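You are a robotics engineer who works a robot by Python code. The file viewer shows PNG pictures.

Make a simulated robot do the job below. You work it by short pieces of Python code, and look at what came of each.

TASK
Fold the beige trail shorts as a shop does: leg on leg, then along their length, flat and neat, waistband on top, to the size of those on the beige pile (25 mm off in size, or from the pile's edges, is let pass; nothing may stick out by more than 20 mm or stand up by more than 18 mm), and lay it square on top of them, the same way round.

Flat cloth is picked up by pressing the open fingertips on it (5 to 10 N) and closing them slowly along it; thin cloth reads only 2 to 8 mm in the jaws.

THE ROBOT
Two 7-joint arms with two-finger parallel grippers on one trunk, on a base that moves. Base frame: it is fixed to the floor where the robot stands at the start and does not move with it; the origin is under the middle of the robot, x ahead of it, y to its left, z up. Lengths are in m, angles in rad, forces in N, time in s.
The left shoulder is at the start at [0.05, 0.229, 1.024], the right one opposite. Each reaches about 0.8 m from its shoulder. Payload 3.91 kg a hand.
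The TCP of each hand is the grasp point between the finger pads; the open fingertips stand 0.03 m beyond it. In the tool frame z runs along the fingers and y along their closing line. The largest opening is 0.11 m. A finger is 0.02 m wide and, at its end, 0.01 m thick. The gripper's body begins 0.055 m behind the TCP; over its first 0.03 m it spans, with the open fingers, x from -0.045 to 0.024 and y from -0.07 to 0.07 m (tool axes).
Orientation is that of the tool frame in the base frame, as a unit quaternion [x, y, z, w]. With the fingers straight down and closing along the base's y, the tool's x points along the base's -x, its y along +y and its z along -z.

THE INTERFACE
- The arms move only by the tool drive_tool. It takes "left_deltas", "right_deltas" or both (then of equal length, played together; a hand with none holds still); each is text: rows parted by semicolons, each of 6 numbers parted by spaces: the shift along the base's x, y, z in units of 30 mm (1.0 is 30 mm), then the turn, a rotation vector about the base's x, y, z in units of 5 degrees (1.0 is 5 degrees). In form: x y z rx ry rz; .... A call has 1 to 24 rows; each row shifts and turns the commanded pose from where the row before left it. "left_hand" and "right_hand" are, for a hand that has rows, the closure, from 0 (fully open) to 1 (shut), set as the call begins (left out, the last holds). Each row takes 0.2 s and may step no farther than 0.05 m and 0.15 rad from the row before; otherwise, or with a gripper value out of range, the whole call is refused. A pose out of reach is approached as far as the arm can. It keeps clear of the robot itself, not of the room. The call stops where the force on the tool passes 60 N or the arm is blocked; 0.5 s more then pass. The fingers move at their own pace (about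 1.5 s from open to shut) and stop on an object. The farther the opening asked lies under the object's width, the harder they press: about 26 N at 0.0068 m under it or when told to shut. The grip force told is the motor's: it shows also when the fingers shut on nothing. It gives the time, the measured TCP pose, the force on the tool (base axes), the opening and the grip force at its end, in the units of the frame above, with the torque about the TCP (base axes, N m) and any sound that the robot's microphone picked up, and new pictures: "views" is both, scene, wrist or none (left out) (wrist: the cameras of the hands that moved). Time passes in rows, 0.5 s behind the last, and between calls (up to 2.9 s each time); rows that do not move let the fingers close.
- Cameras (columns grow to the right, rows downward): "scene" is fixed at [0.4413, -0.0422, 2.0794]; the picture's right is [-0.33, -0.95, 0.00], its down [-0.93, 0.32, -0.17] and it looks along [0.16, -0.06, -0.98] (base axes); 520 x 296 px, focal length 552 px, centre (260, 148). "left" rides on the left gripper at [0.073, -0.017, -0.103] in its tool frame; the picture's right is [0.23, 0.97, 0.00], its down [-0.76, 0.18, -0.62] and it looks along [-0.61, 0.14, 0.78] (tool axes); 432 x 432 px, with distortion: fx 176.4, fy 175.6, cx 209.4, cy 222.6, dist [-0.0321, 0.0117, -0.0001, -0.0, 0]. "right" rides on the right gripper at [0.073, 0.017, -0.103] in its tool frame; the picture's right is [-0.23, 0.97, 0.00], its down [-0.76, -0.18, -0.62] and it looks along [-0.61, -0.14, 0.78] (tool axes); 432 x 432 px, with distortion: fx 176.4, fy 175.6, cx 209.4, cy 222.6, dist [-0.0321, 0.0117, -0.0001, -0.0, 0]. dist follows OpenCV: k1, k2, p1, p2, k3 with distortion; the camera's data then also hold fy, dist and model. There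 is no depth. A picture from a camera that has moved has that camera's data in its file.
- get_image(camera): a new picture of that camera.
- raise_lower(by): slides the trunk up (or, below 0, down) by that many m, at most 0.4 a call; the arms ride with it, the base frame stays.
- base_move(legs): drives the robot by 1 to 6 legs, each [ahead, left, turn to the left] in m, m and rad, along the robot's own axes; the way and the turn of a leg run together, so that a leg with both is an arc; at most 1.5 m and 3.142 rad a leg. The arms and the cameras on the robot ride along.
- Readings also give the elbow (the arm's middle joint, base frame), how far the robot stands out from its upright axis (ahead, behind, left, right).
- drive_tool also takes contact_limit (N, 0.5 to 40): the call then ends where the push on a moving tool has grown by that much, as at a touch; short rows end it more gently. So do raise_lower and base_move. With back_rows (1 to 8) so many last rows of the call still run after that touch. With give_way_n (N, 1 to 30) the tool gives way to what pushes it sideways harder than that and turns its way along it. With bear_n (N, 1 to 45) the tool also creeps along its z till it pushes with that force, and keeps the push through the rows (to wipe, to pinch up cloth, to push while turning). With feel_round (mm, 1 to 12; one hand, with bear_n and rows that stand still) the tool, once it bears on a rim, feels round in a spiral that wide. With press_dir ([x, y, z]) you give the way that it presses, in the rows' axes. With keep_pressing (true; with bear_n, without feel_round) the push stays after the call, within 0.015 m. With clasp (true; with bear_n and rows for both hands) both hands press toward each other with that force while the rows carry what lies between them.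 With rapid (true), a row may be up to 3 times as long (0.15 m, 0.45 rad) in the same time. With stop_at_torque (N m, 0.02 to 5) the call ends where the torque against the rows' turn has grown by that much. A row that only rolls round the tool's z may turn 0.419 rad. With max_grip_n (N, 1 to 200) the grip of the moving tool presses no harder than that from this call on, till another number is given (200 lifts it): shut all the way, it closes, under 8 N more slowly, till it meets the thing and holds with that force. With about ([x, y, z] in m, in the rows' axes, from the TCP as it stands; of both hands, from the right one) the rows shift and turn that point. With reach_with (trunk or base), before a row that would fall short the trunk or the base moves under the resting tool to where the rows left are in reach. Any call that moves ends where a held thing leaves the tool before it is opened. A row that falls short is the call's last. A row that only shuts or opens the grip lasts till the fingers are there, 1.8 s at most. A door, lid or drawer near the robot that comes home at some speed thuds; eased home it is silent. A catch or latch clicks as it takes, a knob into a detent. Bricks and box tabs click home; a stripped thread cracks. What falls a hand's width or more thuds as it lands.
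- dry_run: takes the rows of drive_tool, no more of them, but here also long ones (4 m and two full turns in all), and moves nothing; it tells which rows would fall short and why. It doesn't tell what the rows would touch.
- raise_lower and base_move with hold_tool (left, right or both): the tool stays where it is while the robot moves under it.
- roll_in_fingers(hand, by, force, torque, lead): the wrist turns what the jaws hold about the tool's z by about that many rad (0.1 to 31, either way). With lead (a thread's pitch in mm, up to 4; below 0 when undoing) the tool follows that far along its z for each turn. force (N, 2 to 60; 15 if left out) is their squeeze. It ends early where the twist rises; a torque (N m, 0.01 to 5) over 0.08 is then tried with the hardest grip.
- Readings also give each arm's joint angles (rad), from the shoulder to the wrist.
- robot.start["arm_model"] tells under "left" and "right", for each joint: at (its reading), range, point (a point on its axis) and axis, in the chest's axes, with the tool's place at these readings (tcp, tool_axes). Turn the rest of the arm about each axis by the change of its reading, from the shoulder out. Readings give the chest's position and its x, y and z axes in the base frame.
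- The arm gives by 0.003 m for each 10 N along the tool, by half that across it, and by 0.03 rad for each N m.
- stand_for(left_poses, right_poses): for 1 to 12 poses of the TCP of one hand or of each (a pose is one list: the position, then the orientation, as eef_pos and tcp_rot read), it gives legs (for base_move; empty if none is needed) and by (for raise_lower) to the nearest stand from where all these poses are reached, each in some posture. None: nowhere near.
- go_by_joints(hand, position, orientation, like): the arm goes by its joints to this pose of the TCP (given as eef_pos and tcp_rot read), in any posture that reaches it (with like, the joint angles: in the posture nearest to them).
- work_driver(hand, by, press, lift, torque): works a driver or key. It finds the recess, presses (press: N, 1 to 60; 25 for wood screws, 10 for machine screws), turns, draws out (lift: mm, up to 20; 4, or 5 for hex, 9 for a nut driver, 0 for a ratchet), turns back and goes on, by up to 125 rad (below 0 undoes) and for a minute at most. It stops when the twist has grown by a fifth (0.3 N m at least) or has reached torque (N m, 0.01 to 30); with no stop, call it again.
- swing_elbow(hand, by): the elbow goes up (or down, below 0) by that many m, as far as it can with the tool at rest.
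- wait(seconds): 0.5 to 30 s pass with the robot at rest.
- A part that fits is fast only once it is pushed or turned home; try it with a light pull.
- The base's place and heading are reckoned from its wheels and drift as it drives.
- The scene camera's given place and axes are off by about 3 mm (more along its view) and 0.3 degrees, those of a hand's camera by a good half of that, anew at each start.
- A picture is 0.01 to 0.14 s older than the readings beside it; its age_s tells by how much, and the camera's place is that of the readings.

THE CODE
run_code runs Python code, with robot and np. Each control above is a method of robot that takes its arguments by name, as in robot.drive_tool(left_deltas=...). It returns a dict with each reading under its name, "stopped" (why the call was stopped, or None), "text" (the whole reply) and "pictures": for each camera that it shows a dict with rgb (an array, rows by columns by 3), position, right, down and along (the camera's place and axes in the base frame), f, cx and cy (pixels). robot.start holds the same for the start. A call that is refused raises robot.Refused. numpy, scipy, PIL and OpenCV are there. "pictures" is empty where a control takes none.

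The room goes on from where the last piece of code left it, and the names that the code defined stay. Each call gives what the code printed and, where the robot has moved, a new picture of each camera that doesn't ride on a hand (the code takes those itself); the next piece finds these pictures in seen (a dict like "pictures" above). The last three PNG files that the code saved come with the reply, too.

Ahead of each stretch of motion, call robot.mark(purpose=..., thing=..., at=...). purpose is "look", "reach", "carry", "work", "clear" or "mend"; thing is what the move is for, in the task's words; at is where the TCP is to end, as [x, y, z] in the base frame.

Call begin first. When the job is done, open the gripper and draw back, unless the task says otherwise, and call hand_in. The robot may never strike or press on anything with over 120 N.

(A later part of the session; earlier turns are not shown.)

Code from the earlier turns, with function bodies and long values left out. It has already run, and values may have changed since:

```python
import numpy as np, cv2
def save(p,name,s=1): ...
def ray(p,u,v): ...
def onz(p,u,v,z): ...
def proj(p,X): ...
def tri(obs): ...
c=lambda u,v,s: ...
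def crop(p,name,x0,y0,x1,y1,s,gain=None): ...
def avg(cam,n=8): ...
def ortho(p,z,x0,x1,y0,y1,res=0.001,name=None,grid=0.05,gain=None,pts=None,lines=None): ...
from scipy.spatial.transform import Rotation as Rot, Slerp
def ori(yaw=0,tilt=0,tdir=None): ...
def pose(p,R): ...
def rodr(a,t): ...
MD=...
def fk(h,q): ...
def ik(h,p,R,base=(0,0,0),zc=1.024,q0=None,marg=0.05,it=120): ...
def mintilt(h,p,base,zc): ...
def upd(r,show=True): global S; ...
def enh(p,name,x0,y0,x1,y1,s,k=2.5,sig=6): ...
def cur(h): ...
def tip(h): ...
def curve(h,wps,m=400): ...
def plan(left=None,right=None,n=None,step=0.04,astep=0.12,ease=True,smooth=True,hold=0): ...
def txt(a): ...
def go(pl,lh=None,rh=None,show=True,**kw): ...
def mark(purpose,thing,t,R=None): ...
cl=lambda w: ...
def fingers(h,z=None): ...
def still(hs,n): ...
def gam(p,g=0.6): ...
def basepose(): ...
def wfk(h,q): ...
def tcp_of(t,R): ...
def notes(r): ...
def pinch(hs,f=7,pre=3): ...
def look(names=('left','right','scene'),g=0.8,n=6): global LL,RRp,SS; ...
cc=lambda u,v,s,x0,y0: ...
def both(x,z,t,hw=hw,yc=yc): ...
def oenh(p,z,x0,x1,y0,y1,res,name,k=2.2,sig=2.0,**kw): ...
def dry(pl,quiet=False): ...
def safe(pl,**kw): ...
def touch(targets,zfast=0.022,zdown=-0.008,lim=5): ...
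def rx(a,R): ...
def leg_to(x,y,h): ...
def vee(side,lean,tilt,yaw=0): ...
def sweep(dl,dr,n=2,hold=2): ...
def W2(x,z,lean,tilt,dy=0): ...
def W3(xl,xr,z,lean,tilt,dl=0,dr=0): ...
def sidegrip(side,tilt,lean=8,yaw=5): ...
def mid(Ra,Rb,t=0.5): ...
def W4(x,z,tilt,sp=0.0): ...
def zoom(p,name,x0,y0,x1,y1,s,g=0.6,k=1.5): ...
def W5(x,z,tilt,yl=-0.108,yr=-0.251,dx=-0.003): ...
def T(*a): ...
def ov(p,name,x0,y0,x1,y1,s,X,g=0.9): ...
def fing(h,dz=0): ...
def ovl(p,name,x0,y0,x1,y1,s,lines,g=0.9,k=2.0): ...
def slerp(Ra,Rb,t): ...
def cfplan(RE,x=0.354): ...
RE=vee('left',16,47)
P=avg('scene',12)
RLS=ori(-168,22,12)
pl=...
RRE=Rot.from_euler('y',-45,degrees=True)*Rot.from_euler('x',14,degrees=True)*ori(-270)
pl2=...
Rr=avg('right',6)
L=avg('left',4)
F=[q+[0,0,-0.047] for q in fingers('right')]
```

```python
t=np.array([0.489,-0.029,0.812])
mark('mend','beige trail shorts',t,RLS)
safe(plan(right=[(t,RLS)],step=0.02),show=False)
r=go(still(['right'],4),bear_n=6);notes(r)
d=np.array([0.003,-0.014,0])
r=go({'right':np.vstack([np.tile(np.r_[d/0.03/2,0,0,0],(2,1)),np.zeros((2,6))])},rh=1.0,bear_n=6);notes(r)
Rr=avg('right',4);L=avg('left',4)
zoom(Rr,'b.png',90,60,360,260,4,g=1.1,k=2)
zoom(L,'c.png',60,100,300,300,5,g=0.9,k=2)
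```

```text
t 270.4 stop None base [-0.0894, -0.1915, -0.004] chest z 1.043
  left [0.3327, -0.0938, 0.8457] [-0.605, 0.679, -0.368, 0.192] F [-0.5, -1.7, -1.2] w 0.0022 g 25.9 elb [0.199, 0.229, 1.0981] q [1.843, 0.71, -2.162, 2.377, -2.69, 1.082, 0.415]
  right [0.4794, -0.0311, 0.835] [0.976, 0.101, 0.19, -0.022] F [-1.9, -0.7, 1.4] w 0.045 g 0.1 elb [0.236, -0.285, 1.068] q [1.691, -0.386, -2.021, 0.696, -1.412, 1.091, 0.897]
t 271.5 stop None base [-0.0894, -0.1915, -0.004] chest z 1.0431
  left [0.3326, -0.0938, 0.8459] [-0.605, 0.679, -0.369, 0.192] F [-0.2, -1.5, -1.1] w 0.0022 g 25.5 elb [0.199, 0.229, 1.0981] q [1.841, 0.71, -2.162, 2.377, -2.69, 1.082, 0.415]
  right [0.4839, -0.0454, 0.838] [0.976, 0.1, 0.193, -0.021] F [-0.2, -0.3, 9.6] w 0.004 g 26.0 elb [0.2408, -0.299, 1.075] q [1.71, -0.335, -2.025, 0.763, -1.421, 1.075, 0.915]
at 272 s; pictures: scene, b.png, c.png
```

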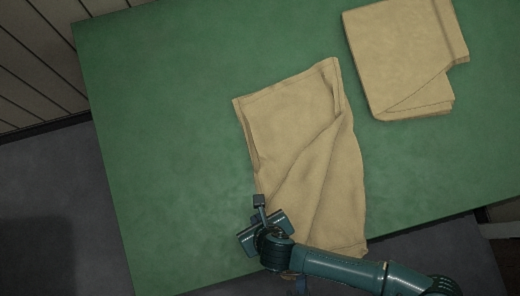

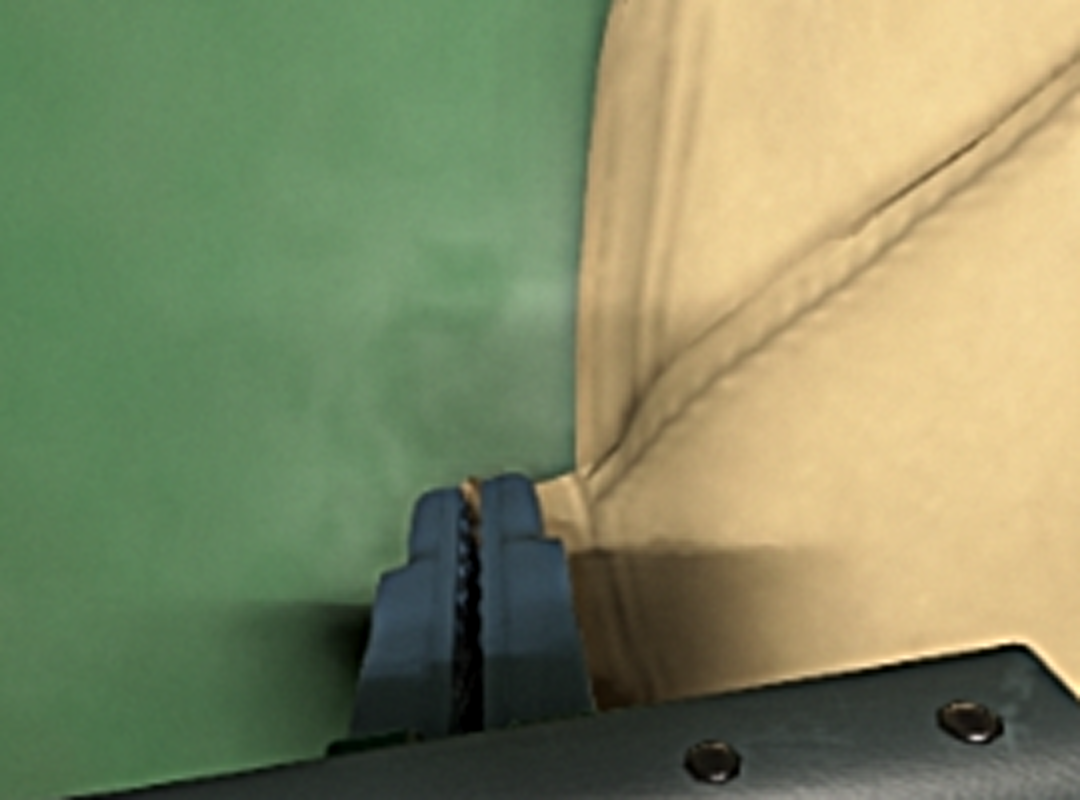

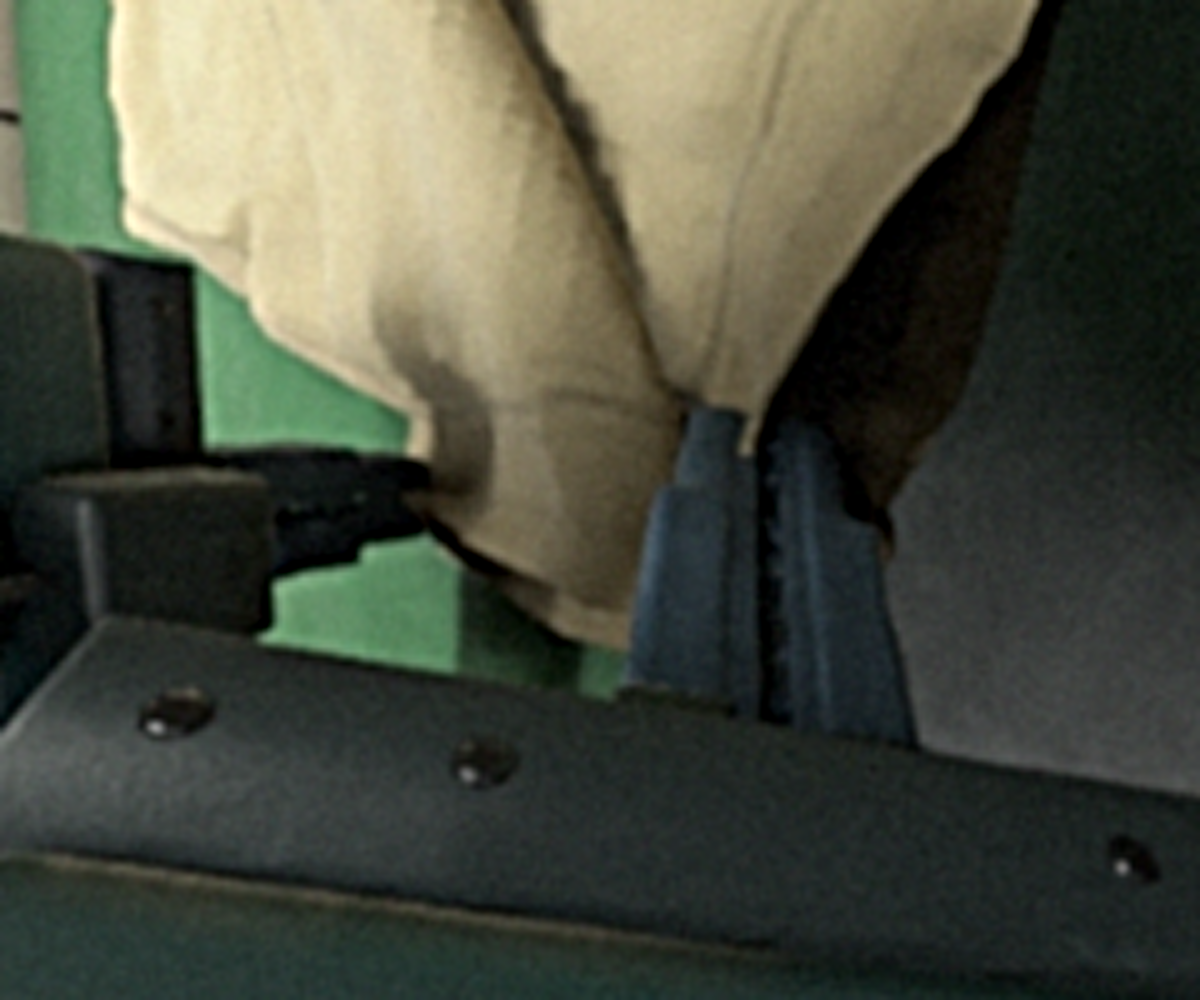

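```python
Ra=cur('right')[1]
pl=plan(right=[([0.485,-0.062,0.85],slerp(Ra,RRE,0.1)),([0.43,-0.15,0.895],slerp(Ra,RRE,0.45)),([0.378,-0.225,0.862],slerp(Ra,RRE,0.82)),([0.357,-0.256,0.826],RRE)],step=0.02,astep=0.1)
mark('mend','beige trail shorts',[0.357,-0.256,0.826],RRE)
r=safe(pl)
P=avg('scene',12)
oenh(P,0.815,0.3,0.9,-0.45,0.05,0.0006,'a.png',lines=fingers('left')+fingers('right'))
L=avg('left',6);Rr=avg('right',6)
zoom(L,'b.png',0,0,340,260,4,g=0.8,k=2)
zoom(Rr,'c.png',90,0,432,260,4,g=0.9,k=2)
```

```text
t 276.0 stop None base [-0.0894, -0.1915, -0.004] chest z 1.0426
  left [0.3317, -0.099, 0.8452] [-0.599, 0.684, -0.371, 0.186] F [-0.8, -15.9, -3.1] w 0.0022 g 25.5 elb [0.2001, 0.2269, 1.099] q [1.845, 0.7, -2.162, 2.374, -2.69, 1.065, 0.414]
  right [0.3346, -0.2585, 0.844] [0.682, -0.61, 0.185, -0.358] F [-3.0, 14.5, 1.8] w 0.0029 g 26.6 elb [0.1771, -0.606, 0.9339] q [1.1, 0.714, -1.372, 2.323, -2.676, 1.391, 3.014]
at 276 s; pictures: scene, a.png, b.png, c.png
```

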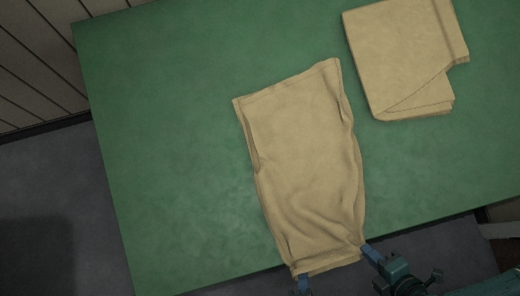

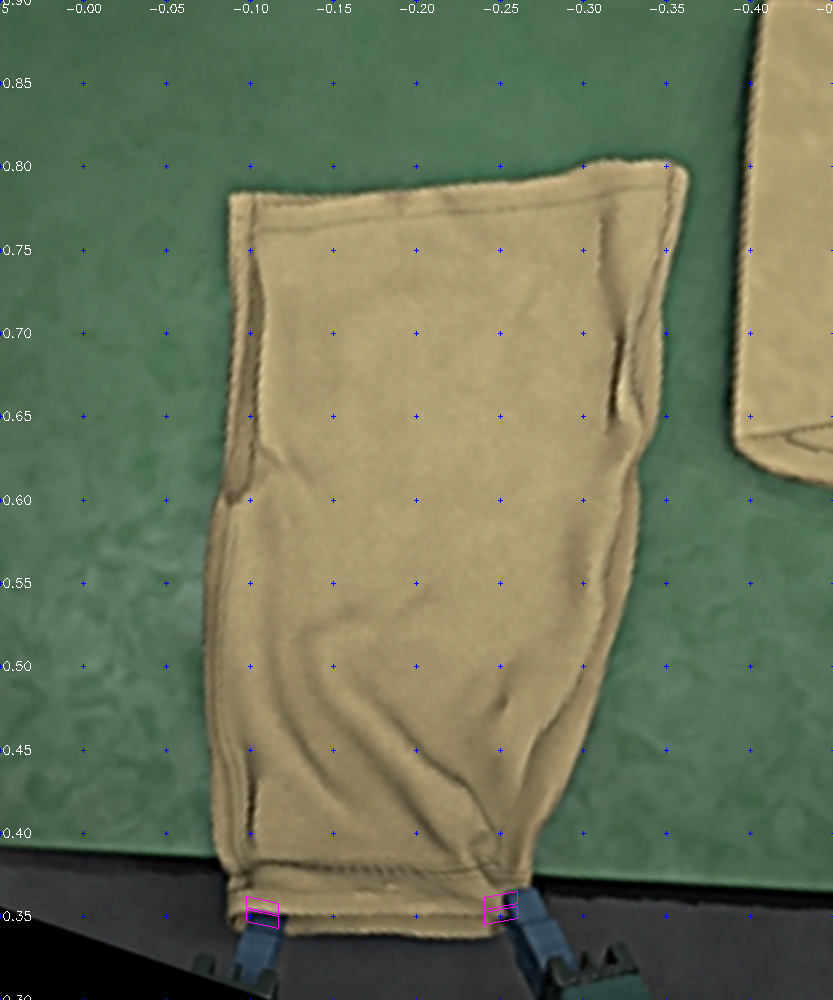

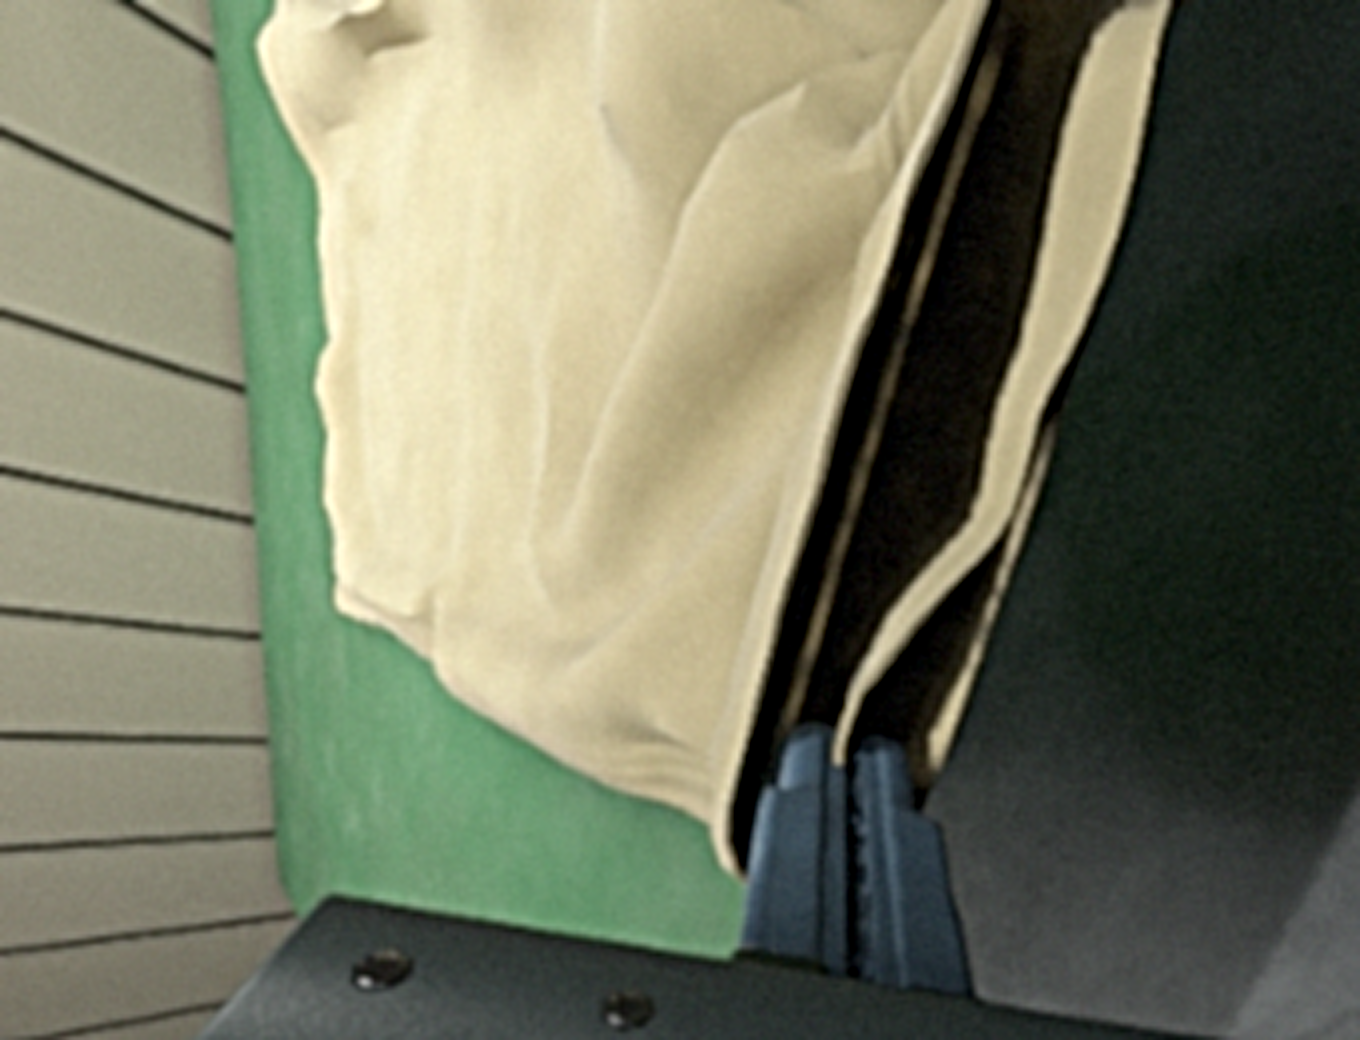

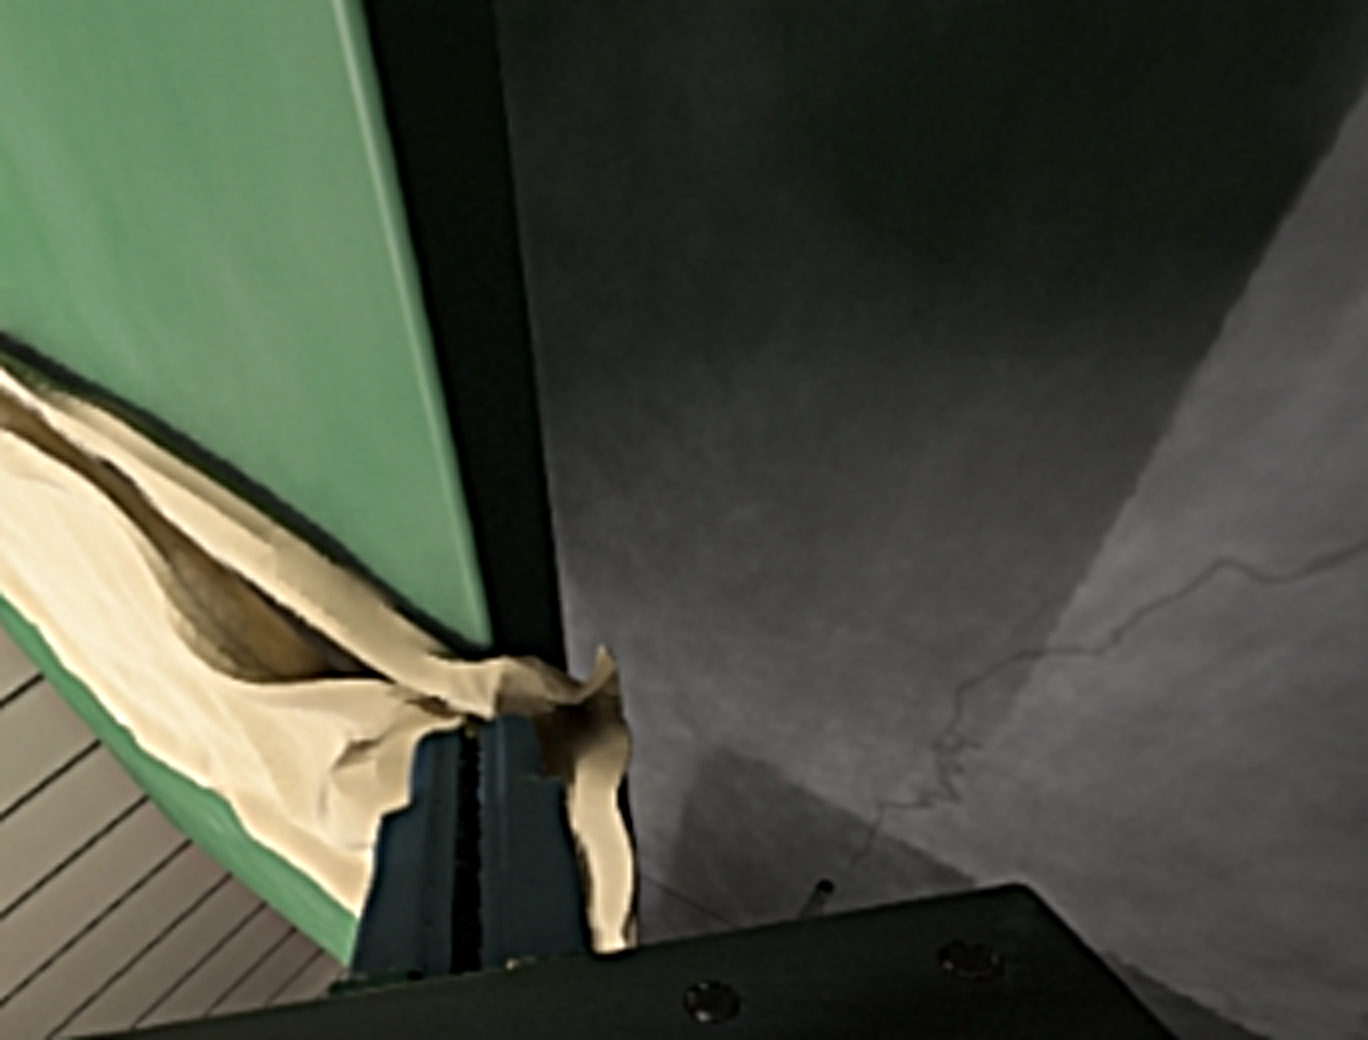

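```python
print(tip('left'),tip('right'))
mark('clear','beige trail shorts',[0.315,-0.112,0.828],RE)
p1=plan(left=[([0.353,-0.114,0.826],RE)],step=0.012)
r=safe(p1)
p2=plan(left=[([0.335,-0.114,0.828],RE),([0.314,-0.112,0.829],RE)],step=0.012)
p2['left']=np.vstack([np.zeros((2,6)),p2['left']])
r=safe(p2,lh=cl(0.012))
P=avg('scene',12)
oenh(P,0.815,0.3,0.65,-0.4,0.0,0.0004,'a.png',lines=fingers('left')+fingers('right'))
L=avg('left',6);Rr=avg('right',6)
zoom(L,'b.png',0,0,340,260,4,g=0.8,k=2)
zoom(Rr,'c.png',90,60,340,260,5,g=0.9,k=2)
```

```text
[ 0.3526904  -0.10755046  0.82554566] [ 0.355281   -0.25061859  0.82374711]
t 276.6 stop None base [-0.0894, -0.1915, -0.004] chest z 1.0425
  left [0.332, -0.1035, 0.8458] [-0.603, 0.682, -0.368, 0.19] F [-1.1, -10.4, -2.4] w 0.0022 g 25.4 elb [0.2051, 0.22, 1.0992] q [1.841, 0.674, -2.15, 2.367, -2.674, 1.093, 0.424]
  right [0.3355, -0.2608, 0.8429] [0.681, -0.612, 0.187, -0.356] F [-3.1, 9.6, 1.5] w 0.0029 g 25.9 elb [0.1761, -0.6059, 0.934] q [1.1, 0.714, -1.372, 2.321, -2.676, 1.398, 3.014]
t 279.0 stop None base [-0.0894, -0.1915, -0.004] chest z 1.0426
  left [0.2938, -0.1001, 0.8493] [-0.607, 0.676, -0.37, 0.194] F [-1.4, -1.4, -1.0] w 0.0122 g 0.0 elb [0.205, 0.2218, 1.0921] q [1.813, 0.682, -2.136, 2.498, -2.717, 1.232, 0.487]
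  right [0.3363, -0.2627, 0.8418] [0.682, -0.613, 0.191, -0.35] F [-3.1, 0.1, -0.2] w 0.0029 g 26.4 elb [0.177, -0.606, 0.935] q [1.105, 0.714, -1.379, 2.318, -2.672, 1.407, 3.012]
at 280 s; pictures: scene, a.png, b.png, c.png
```

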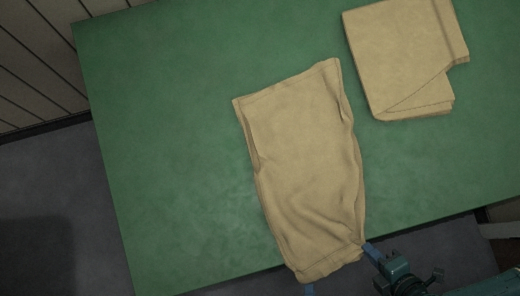

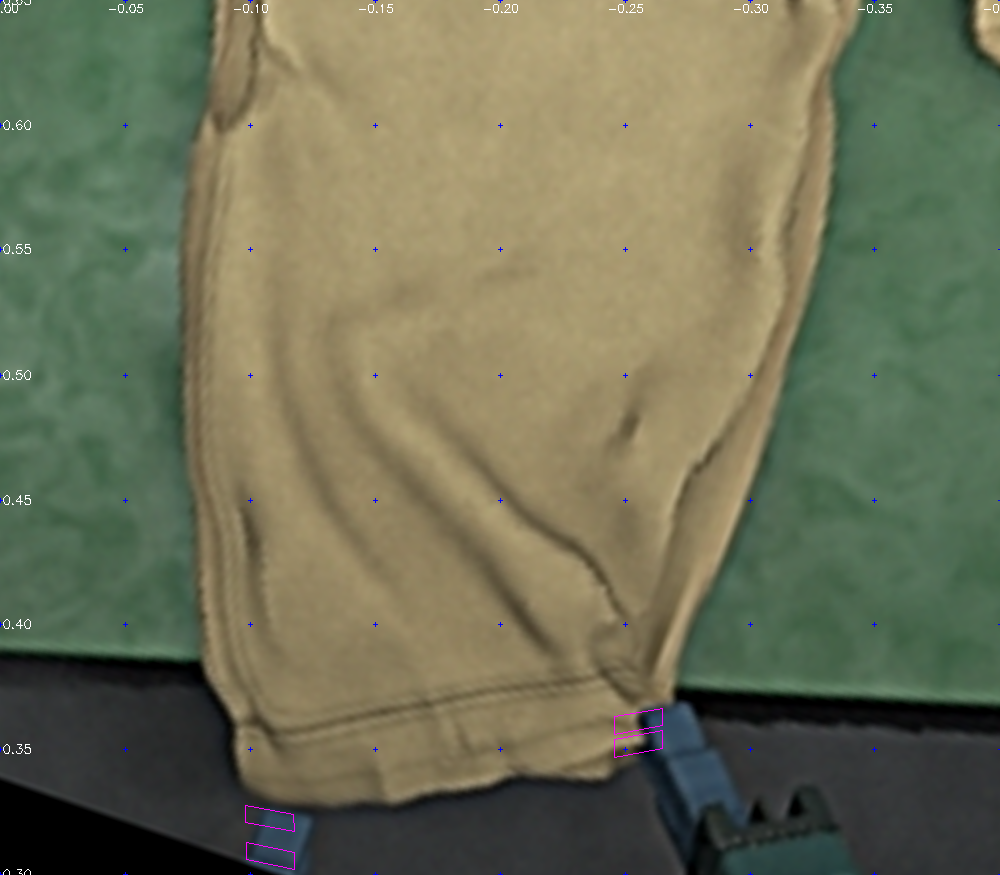

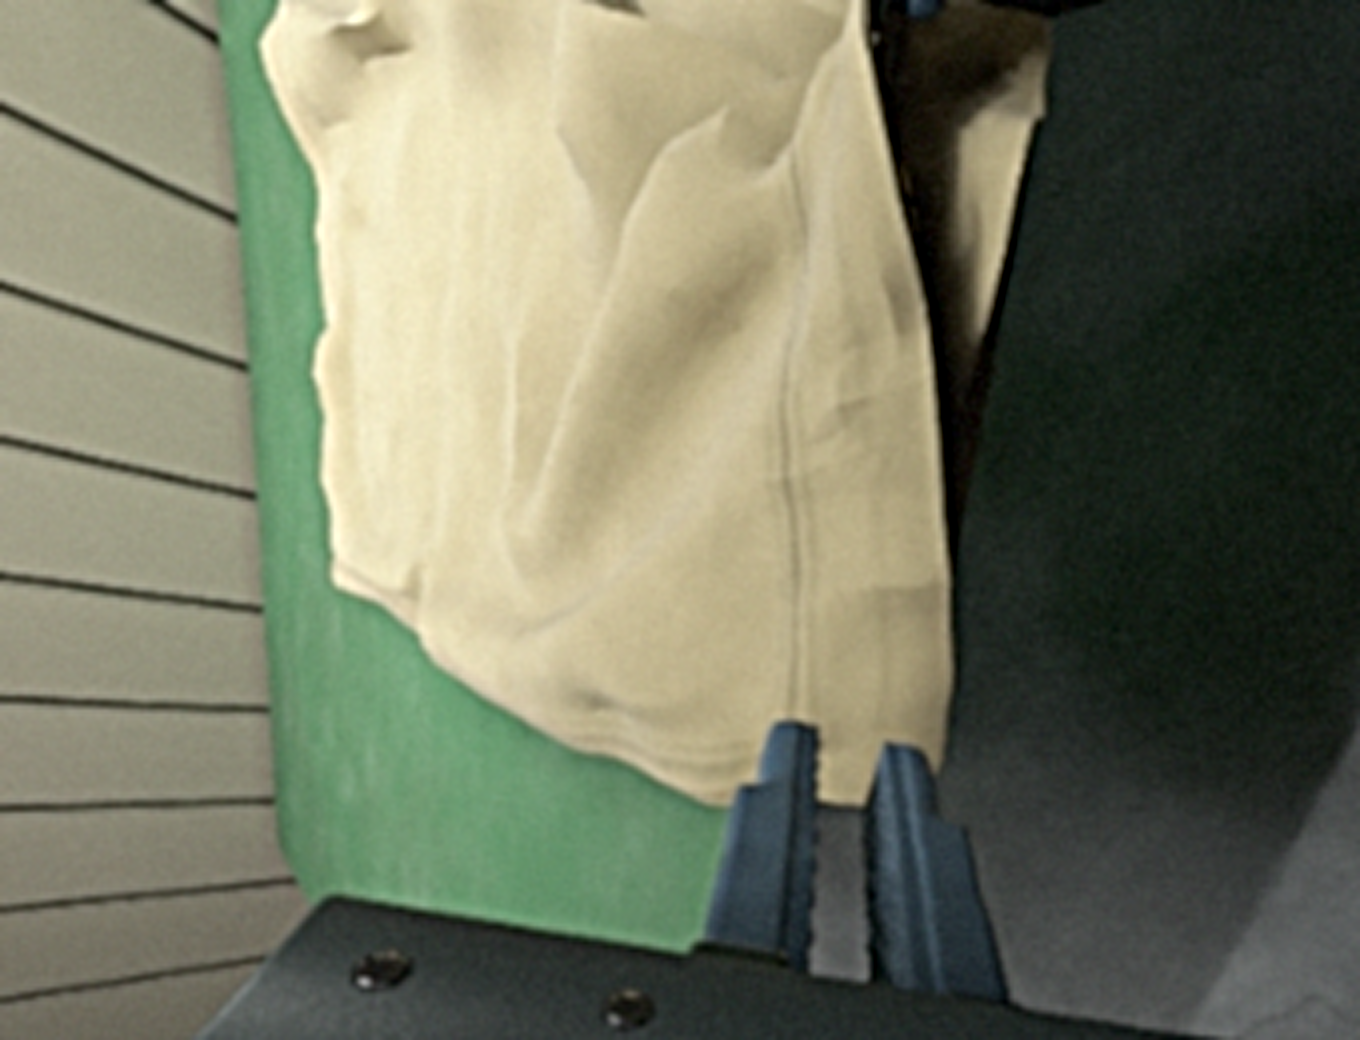

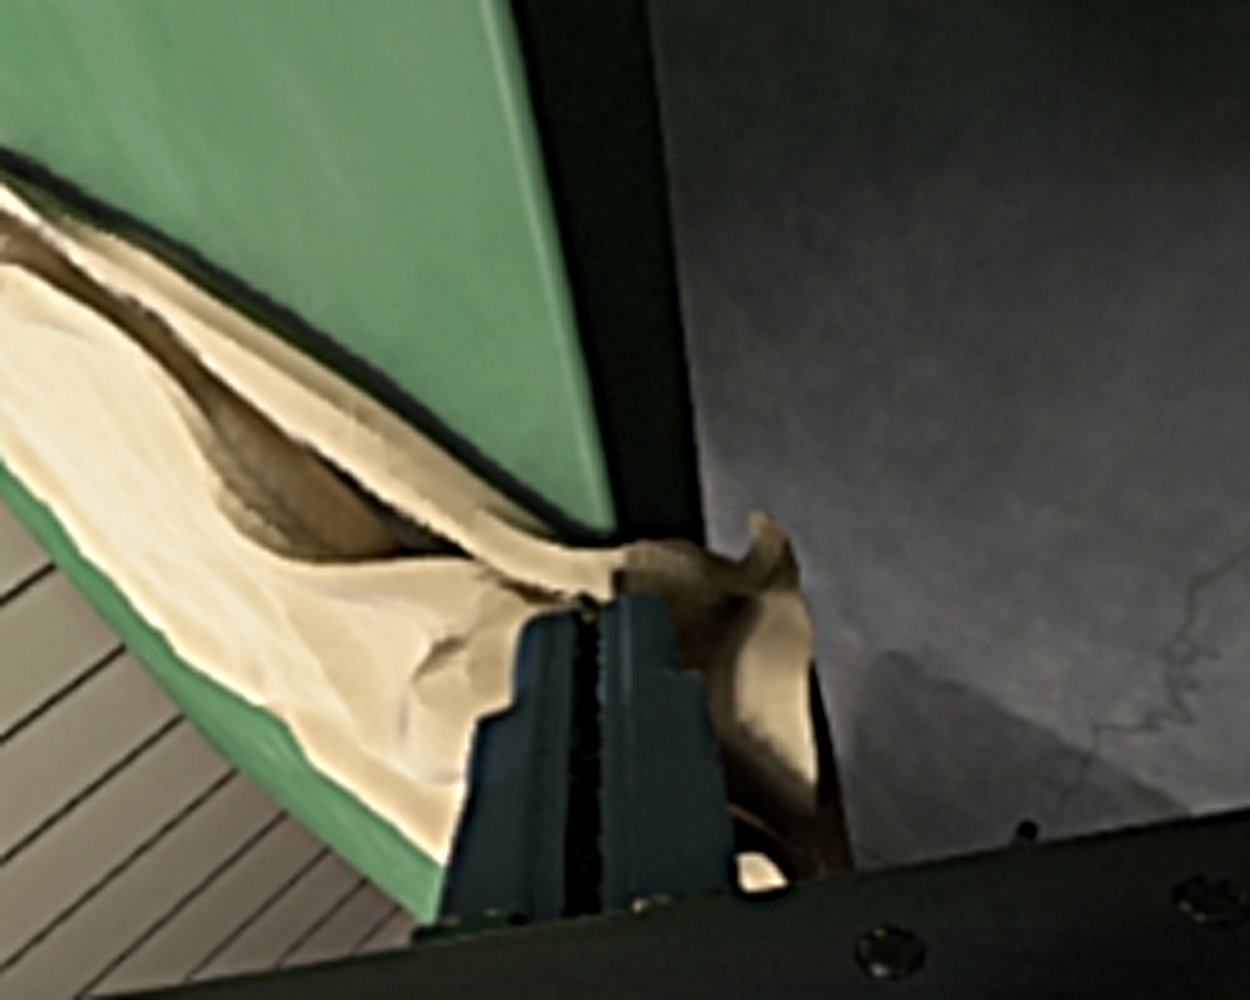

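```python
def onx(p,u,v,x):
    d=ray(p,u,v)[0];o=np.array(p['position']);return (o+d*(x-o[0])/d[0]).round(4)
for uv in ((236,185),(237,165),(234,110),(222,40),(198,150),(246,90),(261,25)):
    print(uv,[onx(L,*uv,x) for x in (0.32,0.335,0.35)])
for uv in ((90+765/5,60+515/5),(90+810/5,60+700/5),(90+850/5,60+860/5),(90+610/5,60+530/5)):
    print(uv,[onx(Rr,*uv,x) for x in (0.335,0.35,0.37)])
print(tri([(L,261,25),(Rr,90+800/5,60+590/5)]))
```

```text
(236, 185) [array([ 0.32  , -0.1172,  0.7873]), array([ 0.335 , -0.1133,  0.7643]), array([ 0.35  , -0.1094,  0.7413])]
(237, 165) [array([ 0.32  , -0.1366,  0.7954]), array([ 0.335 , -0.1356,  0.7736]), array([ 0.35  , -0.1345,  0.7518])]
(234, 110) [array([ 0.32  , -0.1762,  0.8196]), array([ 0.335 , -0.181 ,  0.8015]), array([ 0.35  , -0.1859,  0.7833])]
(222, 40) [array([ 0.32  , -0.2058,  0.8467]), array([ 0.335 , -0.2151,  0.8326]), array([ 0.35  , -0.2243,  0.8184])]
(198, 150) [array([ 0.32  , -0.1417,  0.8483]), array([ 0.335 , -0.1414,  0.8344]), array([ 0.35  , -0.1411,  0.8205])]
(246, 90) [array([ 0.32  , -0.1926,  0.8114]), array([ 0.335 , -0.1999,  0.792 ]), array([ 0.35  , -0.2072,  0.7725])]
(261, 25) [array([ 0.32  , -0.2304,  0.8135]), array([ 0.335 , -0.2433,  0.7945]), array([ 0.35  , -0.2562,  0.7754])]
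(243.0, 163.0) [array([ 0.335 , -0.2787,  0.7998]), array([ 0.35  , -0.2615,  0.7808]), array([ 0.37  , -0.2387,  0.7555])]
(252.0, 200.0) [array([ 0.335 , -0.231 ,  0.7908]), array([ 0.35  , -0.2035,  0.7699]), array([ 0.37  , -0.167 ,  0.7419])]
(260.0, 232.0) [array([ 0.335 , -0.1559,  0.776 ]), array([ 0.35  , -0.1123,  0.7519]), array([ 0.37  , -0.0541,  0.7197])]
(212.0, 166.0) [array([ 0.335 , -0.2959,  0.8291]), array([ 0.35  , -0.2825,  0.8164]), array([ 0.37  , -0.2647,  0.7996])]
(array([ 0.342 , -0.2499,  0.7841]), array([0.0009, 0.0009]))
at 280 s; pictures: none, as the robot has not moved
```

```python
def vout(side,lean,tilt):
    s=1 if side=='left' else -1
    return Rot.from_euler('y',-tilt,degrees=True)*Rot.from_euler('x',-s*lean,degrees=True)*ori(-90*s)
print((vout('right',14,45)*RRE.inv()).magnitude())
for tilt in (65,75,85):
    Rt=vee('left',18,tilt)
    pl=plan(left=[([0.295,-0.112,0.805],Rt),([0.355,-0.112,0.797],Rt)],step=0.03)
    print('L',tilt,end=' ');dry(pl)
for tilt in (75,85):
  for nm,Rt in (('out',vout('right',14,tilt)),('in',vee('right',20,tilt))):
    print(nm,tilt,robot.stand_for(left_poses=[list(tcp_of(np.array([x,-0.112,0.797]),vee('left',18,tilt)))+list(vee('left',18,tilt).as_quat()) for x in (0.295,0.355)],
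       right_poses=[list(tcp_of(np.array([x,-0.245,0.797]),Rt))+list(Rt.as_quat()) for x in (0.295,0.355)])['text'])
print(MD['left']['rg'])
```

```text
3.8956806801599406e-16
L 65 rows 6 left hand would fall short: row 1, 2, 3, 4 (row 1: joint 4 at its end (1 is at the shoulder); short by 0.006 m and 0.035 rad; another posture of the arm reaches the last pose; with reach_with the robot looks for a place from which the rows are in reach)
L 75 rows 8 left hand would fall short: row 1, 2, 3, 4, 5, 7 (row 1: joint 4 at its end (1 is at the shoulder); short by 0.003 m and 0.017 rad; another posture of the arm reaches the last pose; with reach_with the robot looks for a place from which the rows are in reach)
L 85 rows 9 left hand would fall short: row 2, 3, 4, 5, 6, 7 (row 2: joint 4 at its end (1 is at the shoulder); short by 0.011 m and 0.105 rad; another posture of the arm reaches the last pose; with reach_with the robot looks for a place from which the rows are in reach)
out 75 legs: []
by: 0.0
in 75 legs: []
by: 0.0
out 85 legs: []
by: 0.0
in 85 legs: [[0.0, -0.075, 0.0]]
by: 0.0
[[-1.15192  2.96706]
 [-0.40143  2.56563]
 [-2.56563  2.56563]
 [ 0.03491  2.51327]
 [-2.86234  2.86234]
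 [-2.00713  2.00713]
 [-3.00197  3.00197]]
at 280 s; pictures: scene
```

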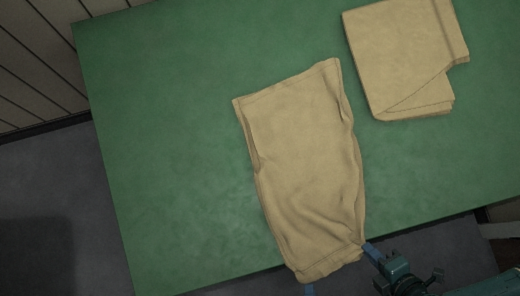

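```python
for sh in (0.08,0.12,0.16):
  for tilt in (72,80):
    Rt=vee('left',18,tilt)
    pl=plan(left=[([0.27+sh,-0.112,0.82],vee('left',17,55)),([0.295+sh,-0.112,0.80],Rt),([0.355+sh,-0.112,0.797],Rt)],step=0.03)
    print('L',sh,tilt,end=' ');dry(pl)
    Rt=vout('right',14,tilt)
    pl=plan(right=[([0.29+sh,-0.25,0.815],vout('right',14,50)),([0.295+sh,-0.245,0.80],Rt),([0.355+sh,-0.245,0.797],Rt)],step=0.03)
    print('Rout',sh,tilt,end=' ');dry(pl)
    Rt=vee('right',20,tilt)
    pl=plan(right=[([0.285+sh,-0.28,0.82],Rot.from_euler('y',-55,degrees=True)*Rot.from_euler('x',17,degrees=True)*ori(-180)),([0.295+sh,-0.245,0.80],Rt),([0.355+sh,-0.245,0.797],Rt)],step=0.03,astep=0.145)
    print('Rin',sh,tilt,end=' ');dry(pl)
```

```text
L 0.08 72 rows 7 left hand would fall short: row 2, 3, 4, 5 (row 2: joint 5 at its end (1 is at the shoulder); short by 0.014 m and 0.07 rad; another posture of the arm reaches the last pose; with reach_with the robot looks for a place from which the rows are in reach)
Rout 0.08 72 rows 7 right hand would fall short: row 2, 3, 4, 5 (row 2: joint 5, 7 at its end (1 is at the shoulder); short by 0.006 m and 0.07 rad; another posture of the arm reaches the last pose; with reach_with the robot looks for a place from which the rows are in reach)
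Rin 0.08 72 rows 26 right hand would fall short: row 6, 7, 8, 9, 10, 11, 12, 13 (row 6: joint 5 at its end (1 is at the shoulder); short by 0.003 m and 0.262 rad; another posture of the arm reaches the last pose; with reach_with the robot looks for a place from which the rows are in reach)
L 0.08 80 rows 8 left hand would fall short: row 2, 3, 4, 5, 6 (row 2: joint 5 at its end (1 is at the shoulder); short by 0.015 m and 0.087 rad; another posture of the arm reaches the last pose; with reach_with the robot looks for a place from which the rows are in reach)
Rout 0.08 80 rows 9 right hand would fall short: row 2, 3, 4, 5, 6 (row 2: joint 5, 7 at its end (1 is at the shoulder); short by 0.004 m and 0.052 rad; another posture of the arm reaches the last pose; with reach_with the robot looks for a place from which the rows are in reach)
Rin 0.08 80 rows 27 right hand would fall short: row 6, 7, 8, 9, 10, 11, 12, 13, 14 (row 6: joint 5 at its end (1 is at the shoulder); short by 0.003 m and 0.244 rad; another posture of the arm reaches the last pose; with reach_with the robot looks for a place from which the rows are in reach)
L 0.12 72 rows 9 left hand would fall short: row 4, 5, 6, 7 (row 4: joint 5 at its end (1 is at the shoulder); short by 0.013 m and 0.087 rad; another posture of the arm reaches the last pose; with reach_with the robot looks for a place from which the rows are in reach)
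Rout 0.12 72 rows 8 right hand would fall short: row 4, 5, 6 (row 4: joint 5, 7 at its end (1 is at the shoulder); short by 0.009 m and 0.122 rad; another posture of the arm reaches the last pose; with reach_with the robot looks for a place from which the rows are in reach)
Rin 0.12 72 rows 26 right hand would fall short: row 7, 8, 9, 10, 11, 12, 13 (row 7: joint 5 at its end (1 is at the shoulder); short by 0.005 m and 0.262 rad; another posture of the arm reaches the last pose; with reach_with the robot looks for a place from which the rows are in reach)
L 0.12 80 rows 10 left hand would fall short: row 4, 5, 6, 7, 8 (row 4: joint 5 at its end (1 is at the shoulder); short by 0.01 m and 0.087 rad; another posture of the arm reaches the last pose; with reach_with the robot looks for a place from which the rows are in reach)
Rout 0.12 80 rows 10 right hand would fall short: row 4, 5, 6, 7, 8 (row 4: joint 5, 7 at its end (1 is at the shoulder); short by 0.006 m and 0.105 rad; another posture of the arm reaches the last pose; with reach_with the robot looks for a place from which the rows are in reach)
Rin 0.12 80 rows 27 right hand would fall short: row 7, 8, 9, 10, 11, 12, 13, 14 (row 7: joint 5 at its end (1 is at the shoulder); short by 0.004 m and 0.227 rad; another posture of the arm reaches the last pose; with reach_with the robot looks for a place from which the rows are in reach)
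L 0.16 72 rows 10 left hand would fall short: row 5, 6, 7, 8 (row 5: joint 5 at its end (1 is at the shoulder); short by 0.006 m and 0.017 rad; another posture of the arm reaches the last pose; with reach_with the robot looks for a place from which the rows are in reach)
Rout 0.16 72 rows 10 right hand would fall short: row 6, 7, 8 (row 6: joint 5, 7 at its end (1 is at the shoulder); short by 0.009 m and 0.105 rad; another posture of the arm reaches the last pose; with reach_with the robot looks for a place from which the rows are in reach)
Rin 0.16 72 rows 26 right hand would fall short: row 7, 8, 9, 10, 11, 12, 13 (row 7: joint 5 at its end (1 is at the shoulder); short by 0.002 m and 0.087 rad; another posture of the arm reaches the last pose; with reach_with the robot looks for a place from which the rows are in reach)
L 0.16 80 rows 11 left hand would fall short: row 5, 6, 7, 8, 9 (row 5: joint 5 at its end (1 is at the shoulder); short by 0.007 m and 0.035 rad; another posture of the arm reaches the last pose; with reach_with the robot looks for a place from which the rows are in reach)
Rout 0.16 80 rows 11 right hand would fall short: row 6, 7, 8, 9 (row 6: joint 5, 7 at its end (1 is at the shoulder); short by 0.007 m and 0.105 rad; another posture of the arm reaches the last pose; with reach_with the robot looks for a place from which the rows are in reach)
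Rin 0.16 80 rows 27 right hand would fall short: row 7, 8, 9, 10, 11, 12, 13, 14 (row 7: joint 5 at its end (1 is at the shoulder); short by 0.002 m and 0.105 rad; another posture of the arm reaches the last pose; with reach_with the robot looks for a place from which the rows are in reach)
at 280 s; pictures: scene
```

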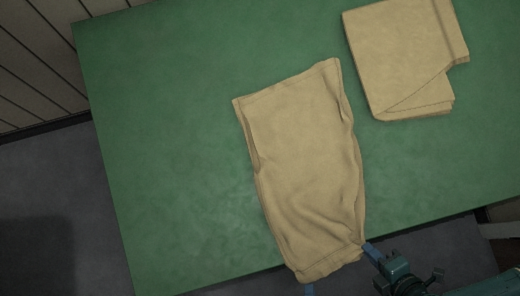

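```python
for sh,dz in ((0.10,0.12),(0.10,0.18),(0.14,0.18),(0.14,0.22)):
  for tilt in (72,80):
    o=np.array([sh,0,dz])
    Rt=vee('left',18,tilt)
    pl=plan(left=[(tip('left')+[0.06,0,0],cur('left')[1]),(np.array([0.25,-0.112,0.82])+o,vee('left',17,48)),(np.array([0.295,-0.112,0.80])+o,Rt),(np.array([0.355,-0.112,0.797])+o,Rt)],step=0.04)
    print('L',sh,dz,tilt,end=' ');dry(pl)
    Rt=vout('right',14,tilt)
    pl=plan(right=[(tip('right')+[0.03,0,0],cur('right')[1]),(np.array([0.26,-0.25,0.815])+o,vout('right',14,46)),(np.array([0.295,-0.245,0.80])+o,Rt),(np.array([0.355,-0.245,0.797])+o,Rt)],step=0.04)
    print('Rout',sh,dz,tilt,end=' ');dry(pl)
```

```text
L 0.1 0.12 72 rows 12 left hand would fall short: row 9, 10 (row 9: joint 5 at its end (1 is at the shoulder); short by 0.004 m and 0.035 rad; another posture of the arm reaches the last pose; with reach_with the robot looks for a place from which the rows are in reach)
Rout 0.1 0.12 72 rows 11 right hand would fall short: row 8, 9 (row 8: joint 5, 7 at its end (1 is at the shoulder); short by 0.004 m and 0.035 rad; another posture of the arm reaches the last pose; with reach_with the robot looks for a place from which the rows are in reach)
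L 0.1 0.12 80 rows 13 left hand would fall short: row 9, 10, 11 (row 9: joint 4, 5 at its end (1 is at the shoulder); short by 0.005 m and 0.052 rad; another posture of the arm reaches the last pose; with reach_with the robot looks for a place from which the rows are in reach)
Rout 0.1 0.12 80 rows 13 right hand would fall short: row 9, 10, 11 (row 9: joint 5, 7 at its end (1 is at the shoulder); short by 0.008 m and 0.087 rad; another posture of the arm reaches the last pose; with reach_with the robot looks for a place from which the rows are in reach)
L 0.1 0.18 72 rows 14 every row is in reach
Rout 0.1 0.18 72 rows 14 every row is in reach
L 0.1 0.18 80 rows 16 left hand would fall short: row 13, 14 (row 13: joint 4, 5 at its end (1 is at the shoulder); short by 0.006 m and 0.052 rad; another posture of the arm reaches the last pose; with reach_with the robot looks for a place from which the rows are in reach)
Rout 0.1 0.18 80 rows 15 right hand would fall short: row 12, 13 (row 12: joint 5, 7 at its end (1 is at the shoulder); short by 0.006 m and 0.052 rad; another posture of the arm reaches the last pose; with reach_with the robot looks for a place from which the rows are in reach)
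L 0.14 0.18 72 rows 14 every row is in reach
Rout 0.14 0.18 72 rows 14 every row is in reach
L 0.14 0.18 80 rows 16 left hand would fall short: row 13, 14 (row 13: joint 5 at its end (1 is at the shoulder); short by 0.005 m and 0.035 rad; another posture of the arm reaches the last pose; with reach_with the robot looks for a place from which the rows are in reach)
Rout 0.14 0.18 80 rows 15 right hand would fall short: row 12, 13 (row 12: joint 5, 7 at its end (1 is at the shoulder); short by 0.005 m and 0.052 rad; another posture of the arm reaches the last pose; with reach_with the robot looks for a place from which the rows are in reach)
L 0.14 0.22 72 rows 16 every row is in reach
Rout 0.14 0.22 72 rows 15 every row is in reach
L 0.14 0.22 80 rows 17 left hand would fall short: row 15 (row 15: joint 5 at its end (1 is at the shoulder); short by 0.006 m and 0.017 rad; another posture of the arm reaches the last pose; with reach_with the robot looks for a place from which the rows are in reach)
Rout 0.14 0.22 80 rows 17 right hand would fall short: row 15 (row 15: joint 5, 7 at its end (1 is at the shoulder); short by 0.007 m and 0.035 rad; another posture of the arm reaches the last pose; with reach_with the robot looks for a place from which the rows are in reach)
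at 280 s; pictures: scene
```

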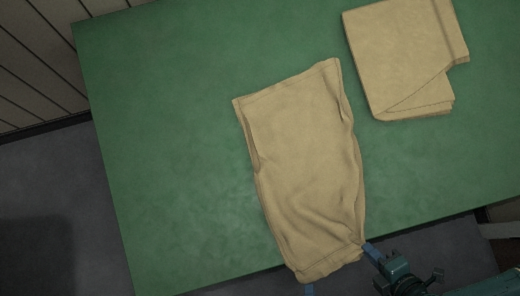

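```python
np.set_printoptions(precision=3,suppress=True,linewidth=160)
Q2={}
for h,y in (('left',-0.112),('right',-0.245)):
    q=np.array([1.0,0.6,-1.3,1.9,0.2,-0.9,0.0])
    for xb,x,z,t in ((-0.17,0.27,0.81,82),(-0.17,0.355,0.797,82),(-0.17,0.38,0.86,68),(-0.17,0.44,0.93,50),(0.2,0.80,0.93,50),(0.2,0.82,0.87,25),(0.2,0.84,0.815,6)):
        Rt=vout(h,8,t)
        q,e,el=ik(h,tcp_of(np.array([x,y,z]),Rt),Rt,base=(xb,-0.185,0),zc=1.043,q0=q)
        Q2.setdefault(h,q.copy())
        print(h,xb,x,z,t,q,round(e,4),el)
```

```text
left -0.17 0.27 0.81 82 [ 0.698  0.664 -1.558  2.266 -0.721 -1.447 -0.029] 0.0002 [0.045 0.219 0.847]
left -0.17 0.355 0.797 82 [ 0.801  0.625 -1.485  2.015 -0.597 -1.24   0.045] 0.0 [0.07  0.209 0.861]
left -0.17 0.38 0.86 68 [ 1.016  0.622 -1.324  2.099  0.004 -1.32  -0.202] 0.0001 [0.106 0.209 0.909]
left -0.17 0.44 0.93 50 [ 1.308  0.506 -1.155  1.787  0.665 -1.391 -0.488] 0.0 [0.153 0.178 0.978]
left 0.2 0.8 0.93 50 [ 1.303  0.518 -1.155  1.829  0.662 -1.412 -0.468] 0.0001 [0.521 0.182 0.977]
left 0.2 0.82 0.87 25 [ 1.347  0.369 -1.141  1.388  1.034 -1.485 -0.698] 0.0001 [0.54  0.139 0.986]
left 0.2 0.84 0.815 6 [ 1.396  0.125 -1.148  0.764  1.219 -1.549 -1.003] 0.0001 [0.557 0.065 0.997]
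right -0.17 0.27 0.81 82 [ 0.709  0.615 -1.569  2.245 -0.717 -1.474 -0.04 ] 0.0002 [ 0.052 -0.577  0.842]
right -0.17 0.355 0.797 82 [ 0.81   0.583 -1.496  1.995 -0.593 -1.263  0.037] 0.0 [ 0.076 -0.568  0.858]
right -0.17 0.38 0.86 68 [ 1.015  0.577 -1.325  2.079 -0.007 -1.344 -0.207] 0.0001 [ 0.112 -0.567  0.905]
right -0.17 0.44 0.93 50 [ 1.299  0.463 -1.144  1.769  0.641 -1.412 -0.486] 0.0 [ 0.157 -0.536  0.974]
right 0.2 0.8 0.93 50 [ 1.293  0.474 -1.144  1.81   0.638 -1.435 -0.467] 0.0001 [ 0.526 -0.539  0.973]
right 0.2 0.82 0.87 25 [ 1.337  0.329 -1.121  1.368  1.005 -1.501 -0.692] 0.0001 [ 0.543 -0.497  0.982]
right 0.2 0.84 0.815 6 [ 1.393  0.085 -1.123  0.732  1.188 -1.552 -1.   ] 0.0001 [ 0.557 -0.422  0.997]
at 280 s; pictures: none, as the robot has not moved
```

```python
t=[0.337,-0.266,0.815]
mark('mend','beige trail shorts',t,RRE)
pl=None
for Rt in (RRE,vout('right',14,41),vout('right',14,37)):
    p=plan(right=[(t,Rt)],step=0.008)
    if pl is None and dry(p,True): pl=p
r=safe(pl)
P=avg('scene',12)
oenh(P,0.815,0.3,0.85,-0.42,0.0,0.0005,'a.png',lines=fingers('left')+fingers('right'))
L=avg('left',6);Rr=avg('right',6)
zoom(L,'b.png',0,0,340,260,4,g=0.8,k=2)
zoom(Rr,'c.png',90,60,340,260,5,g=0.9,k=2)
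```

```text
t 281.6 stop None base [-0.0894, -0.1915, -0.004] chest z 1.0431
  left [0.294, -0.1003, 0.8493] [-0.607, 0.676, -0.37, 0.194] F [-1.3, -1.4, -1.0] w 0.0122 g 0.1 elb [0.2051, 0.2219, 1.0931] q [1.812, 0.682, -2.136, 2.496, -2.719, 1.23, 0.487]
  right [0.3166, -0.273, 0.8356] [0.683, -0.614, 0.187, -0.349] F [-2.6, 0.5, -0.4] w 0.0029 g 26.2 elb [0.154, -0.613, 0.907] q [0.949, 0.742, -1.265, 2.386, -2.724, 1.45, 2.946]
at 282 s; pictures: scene, a.png, b.png, c.png
```

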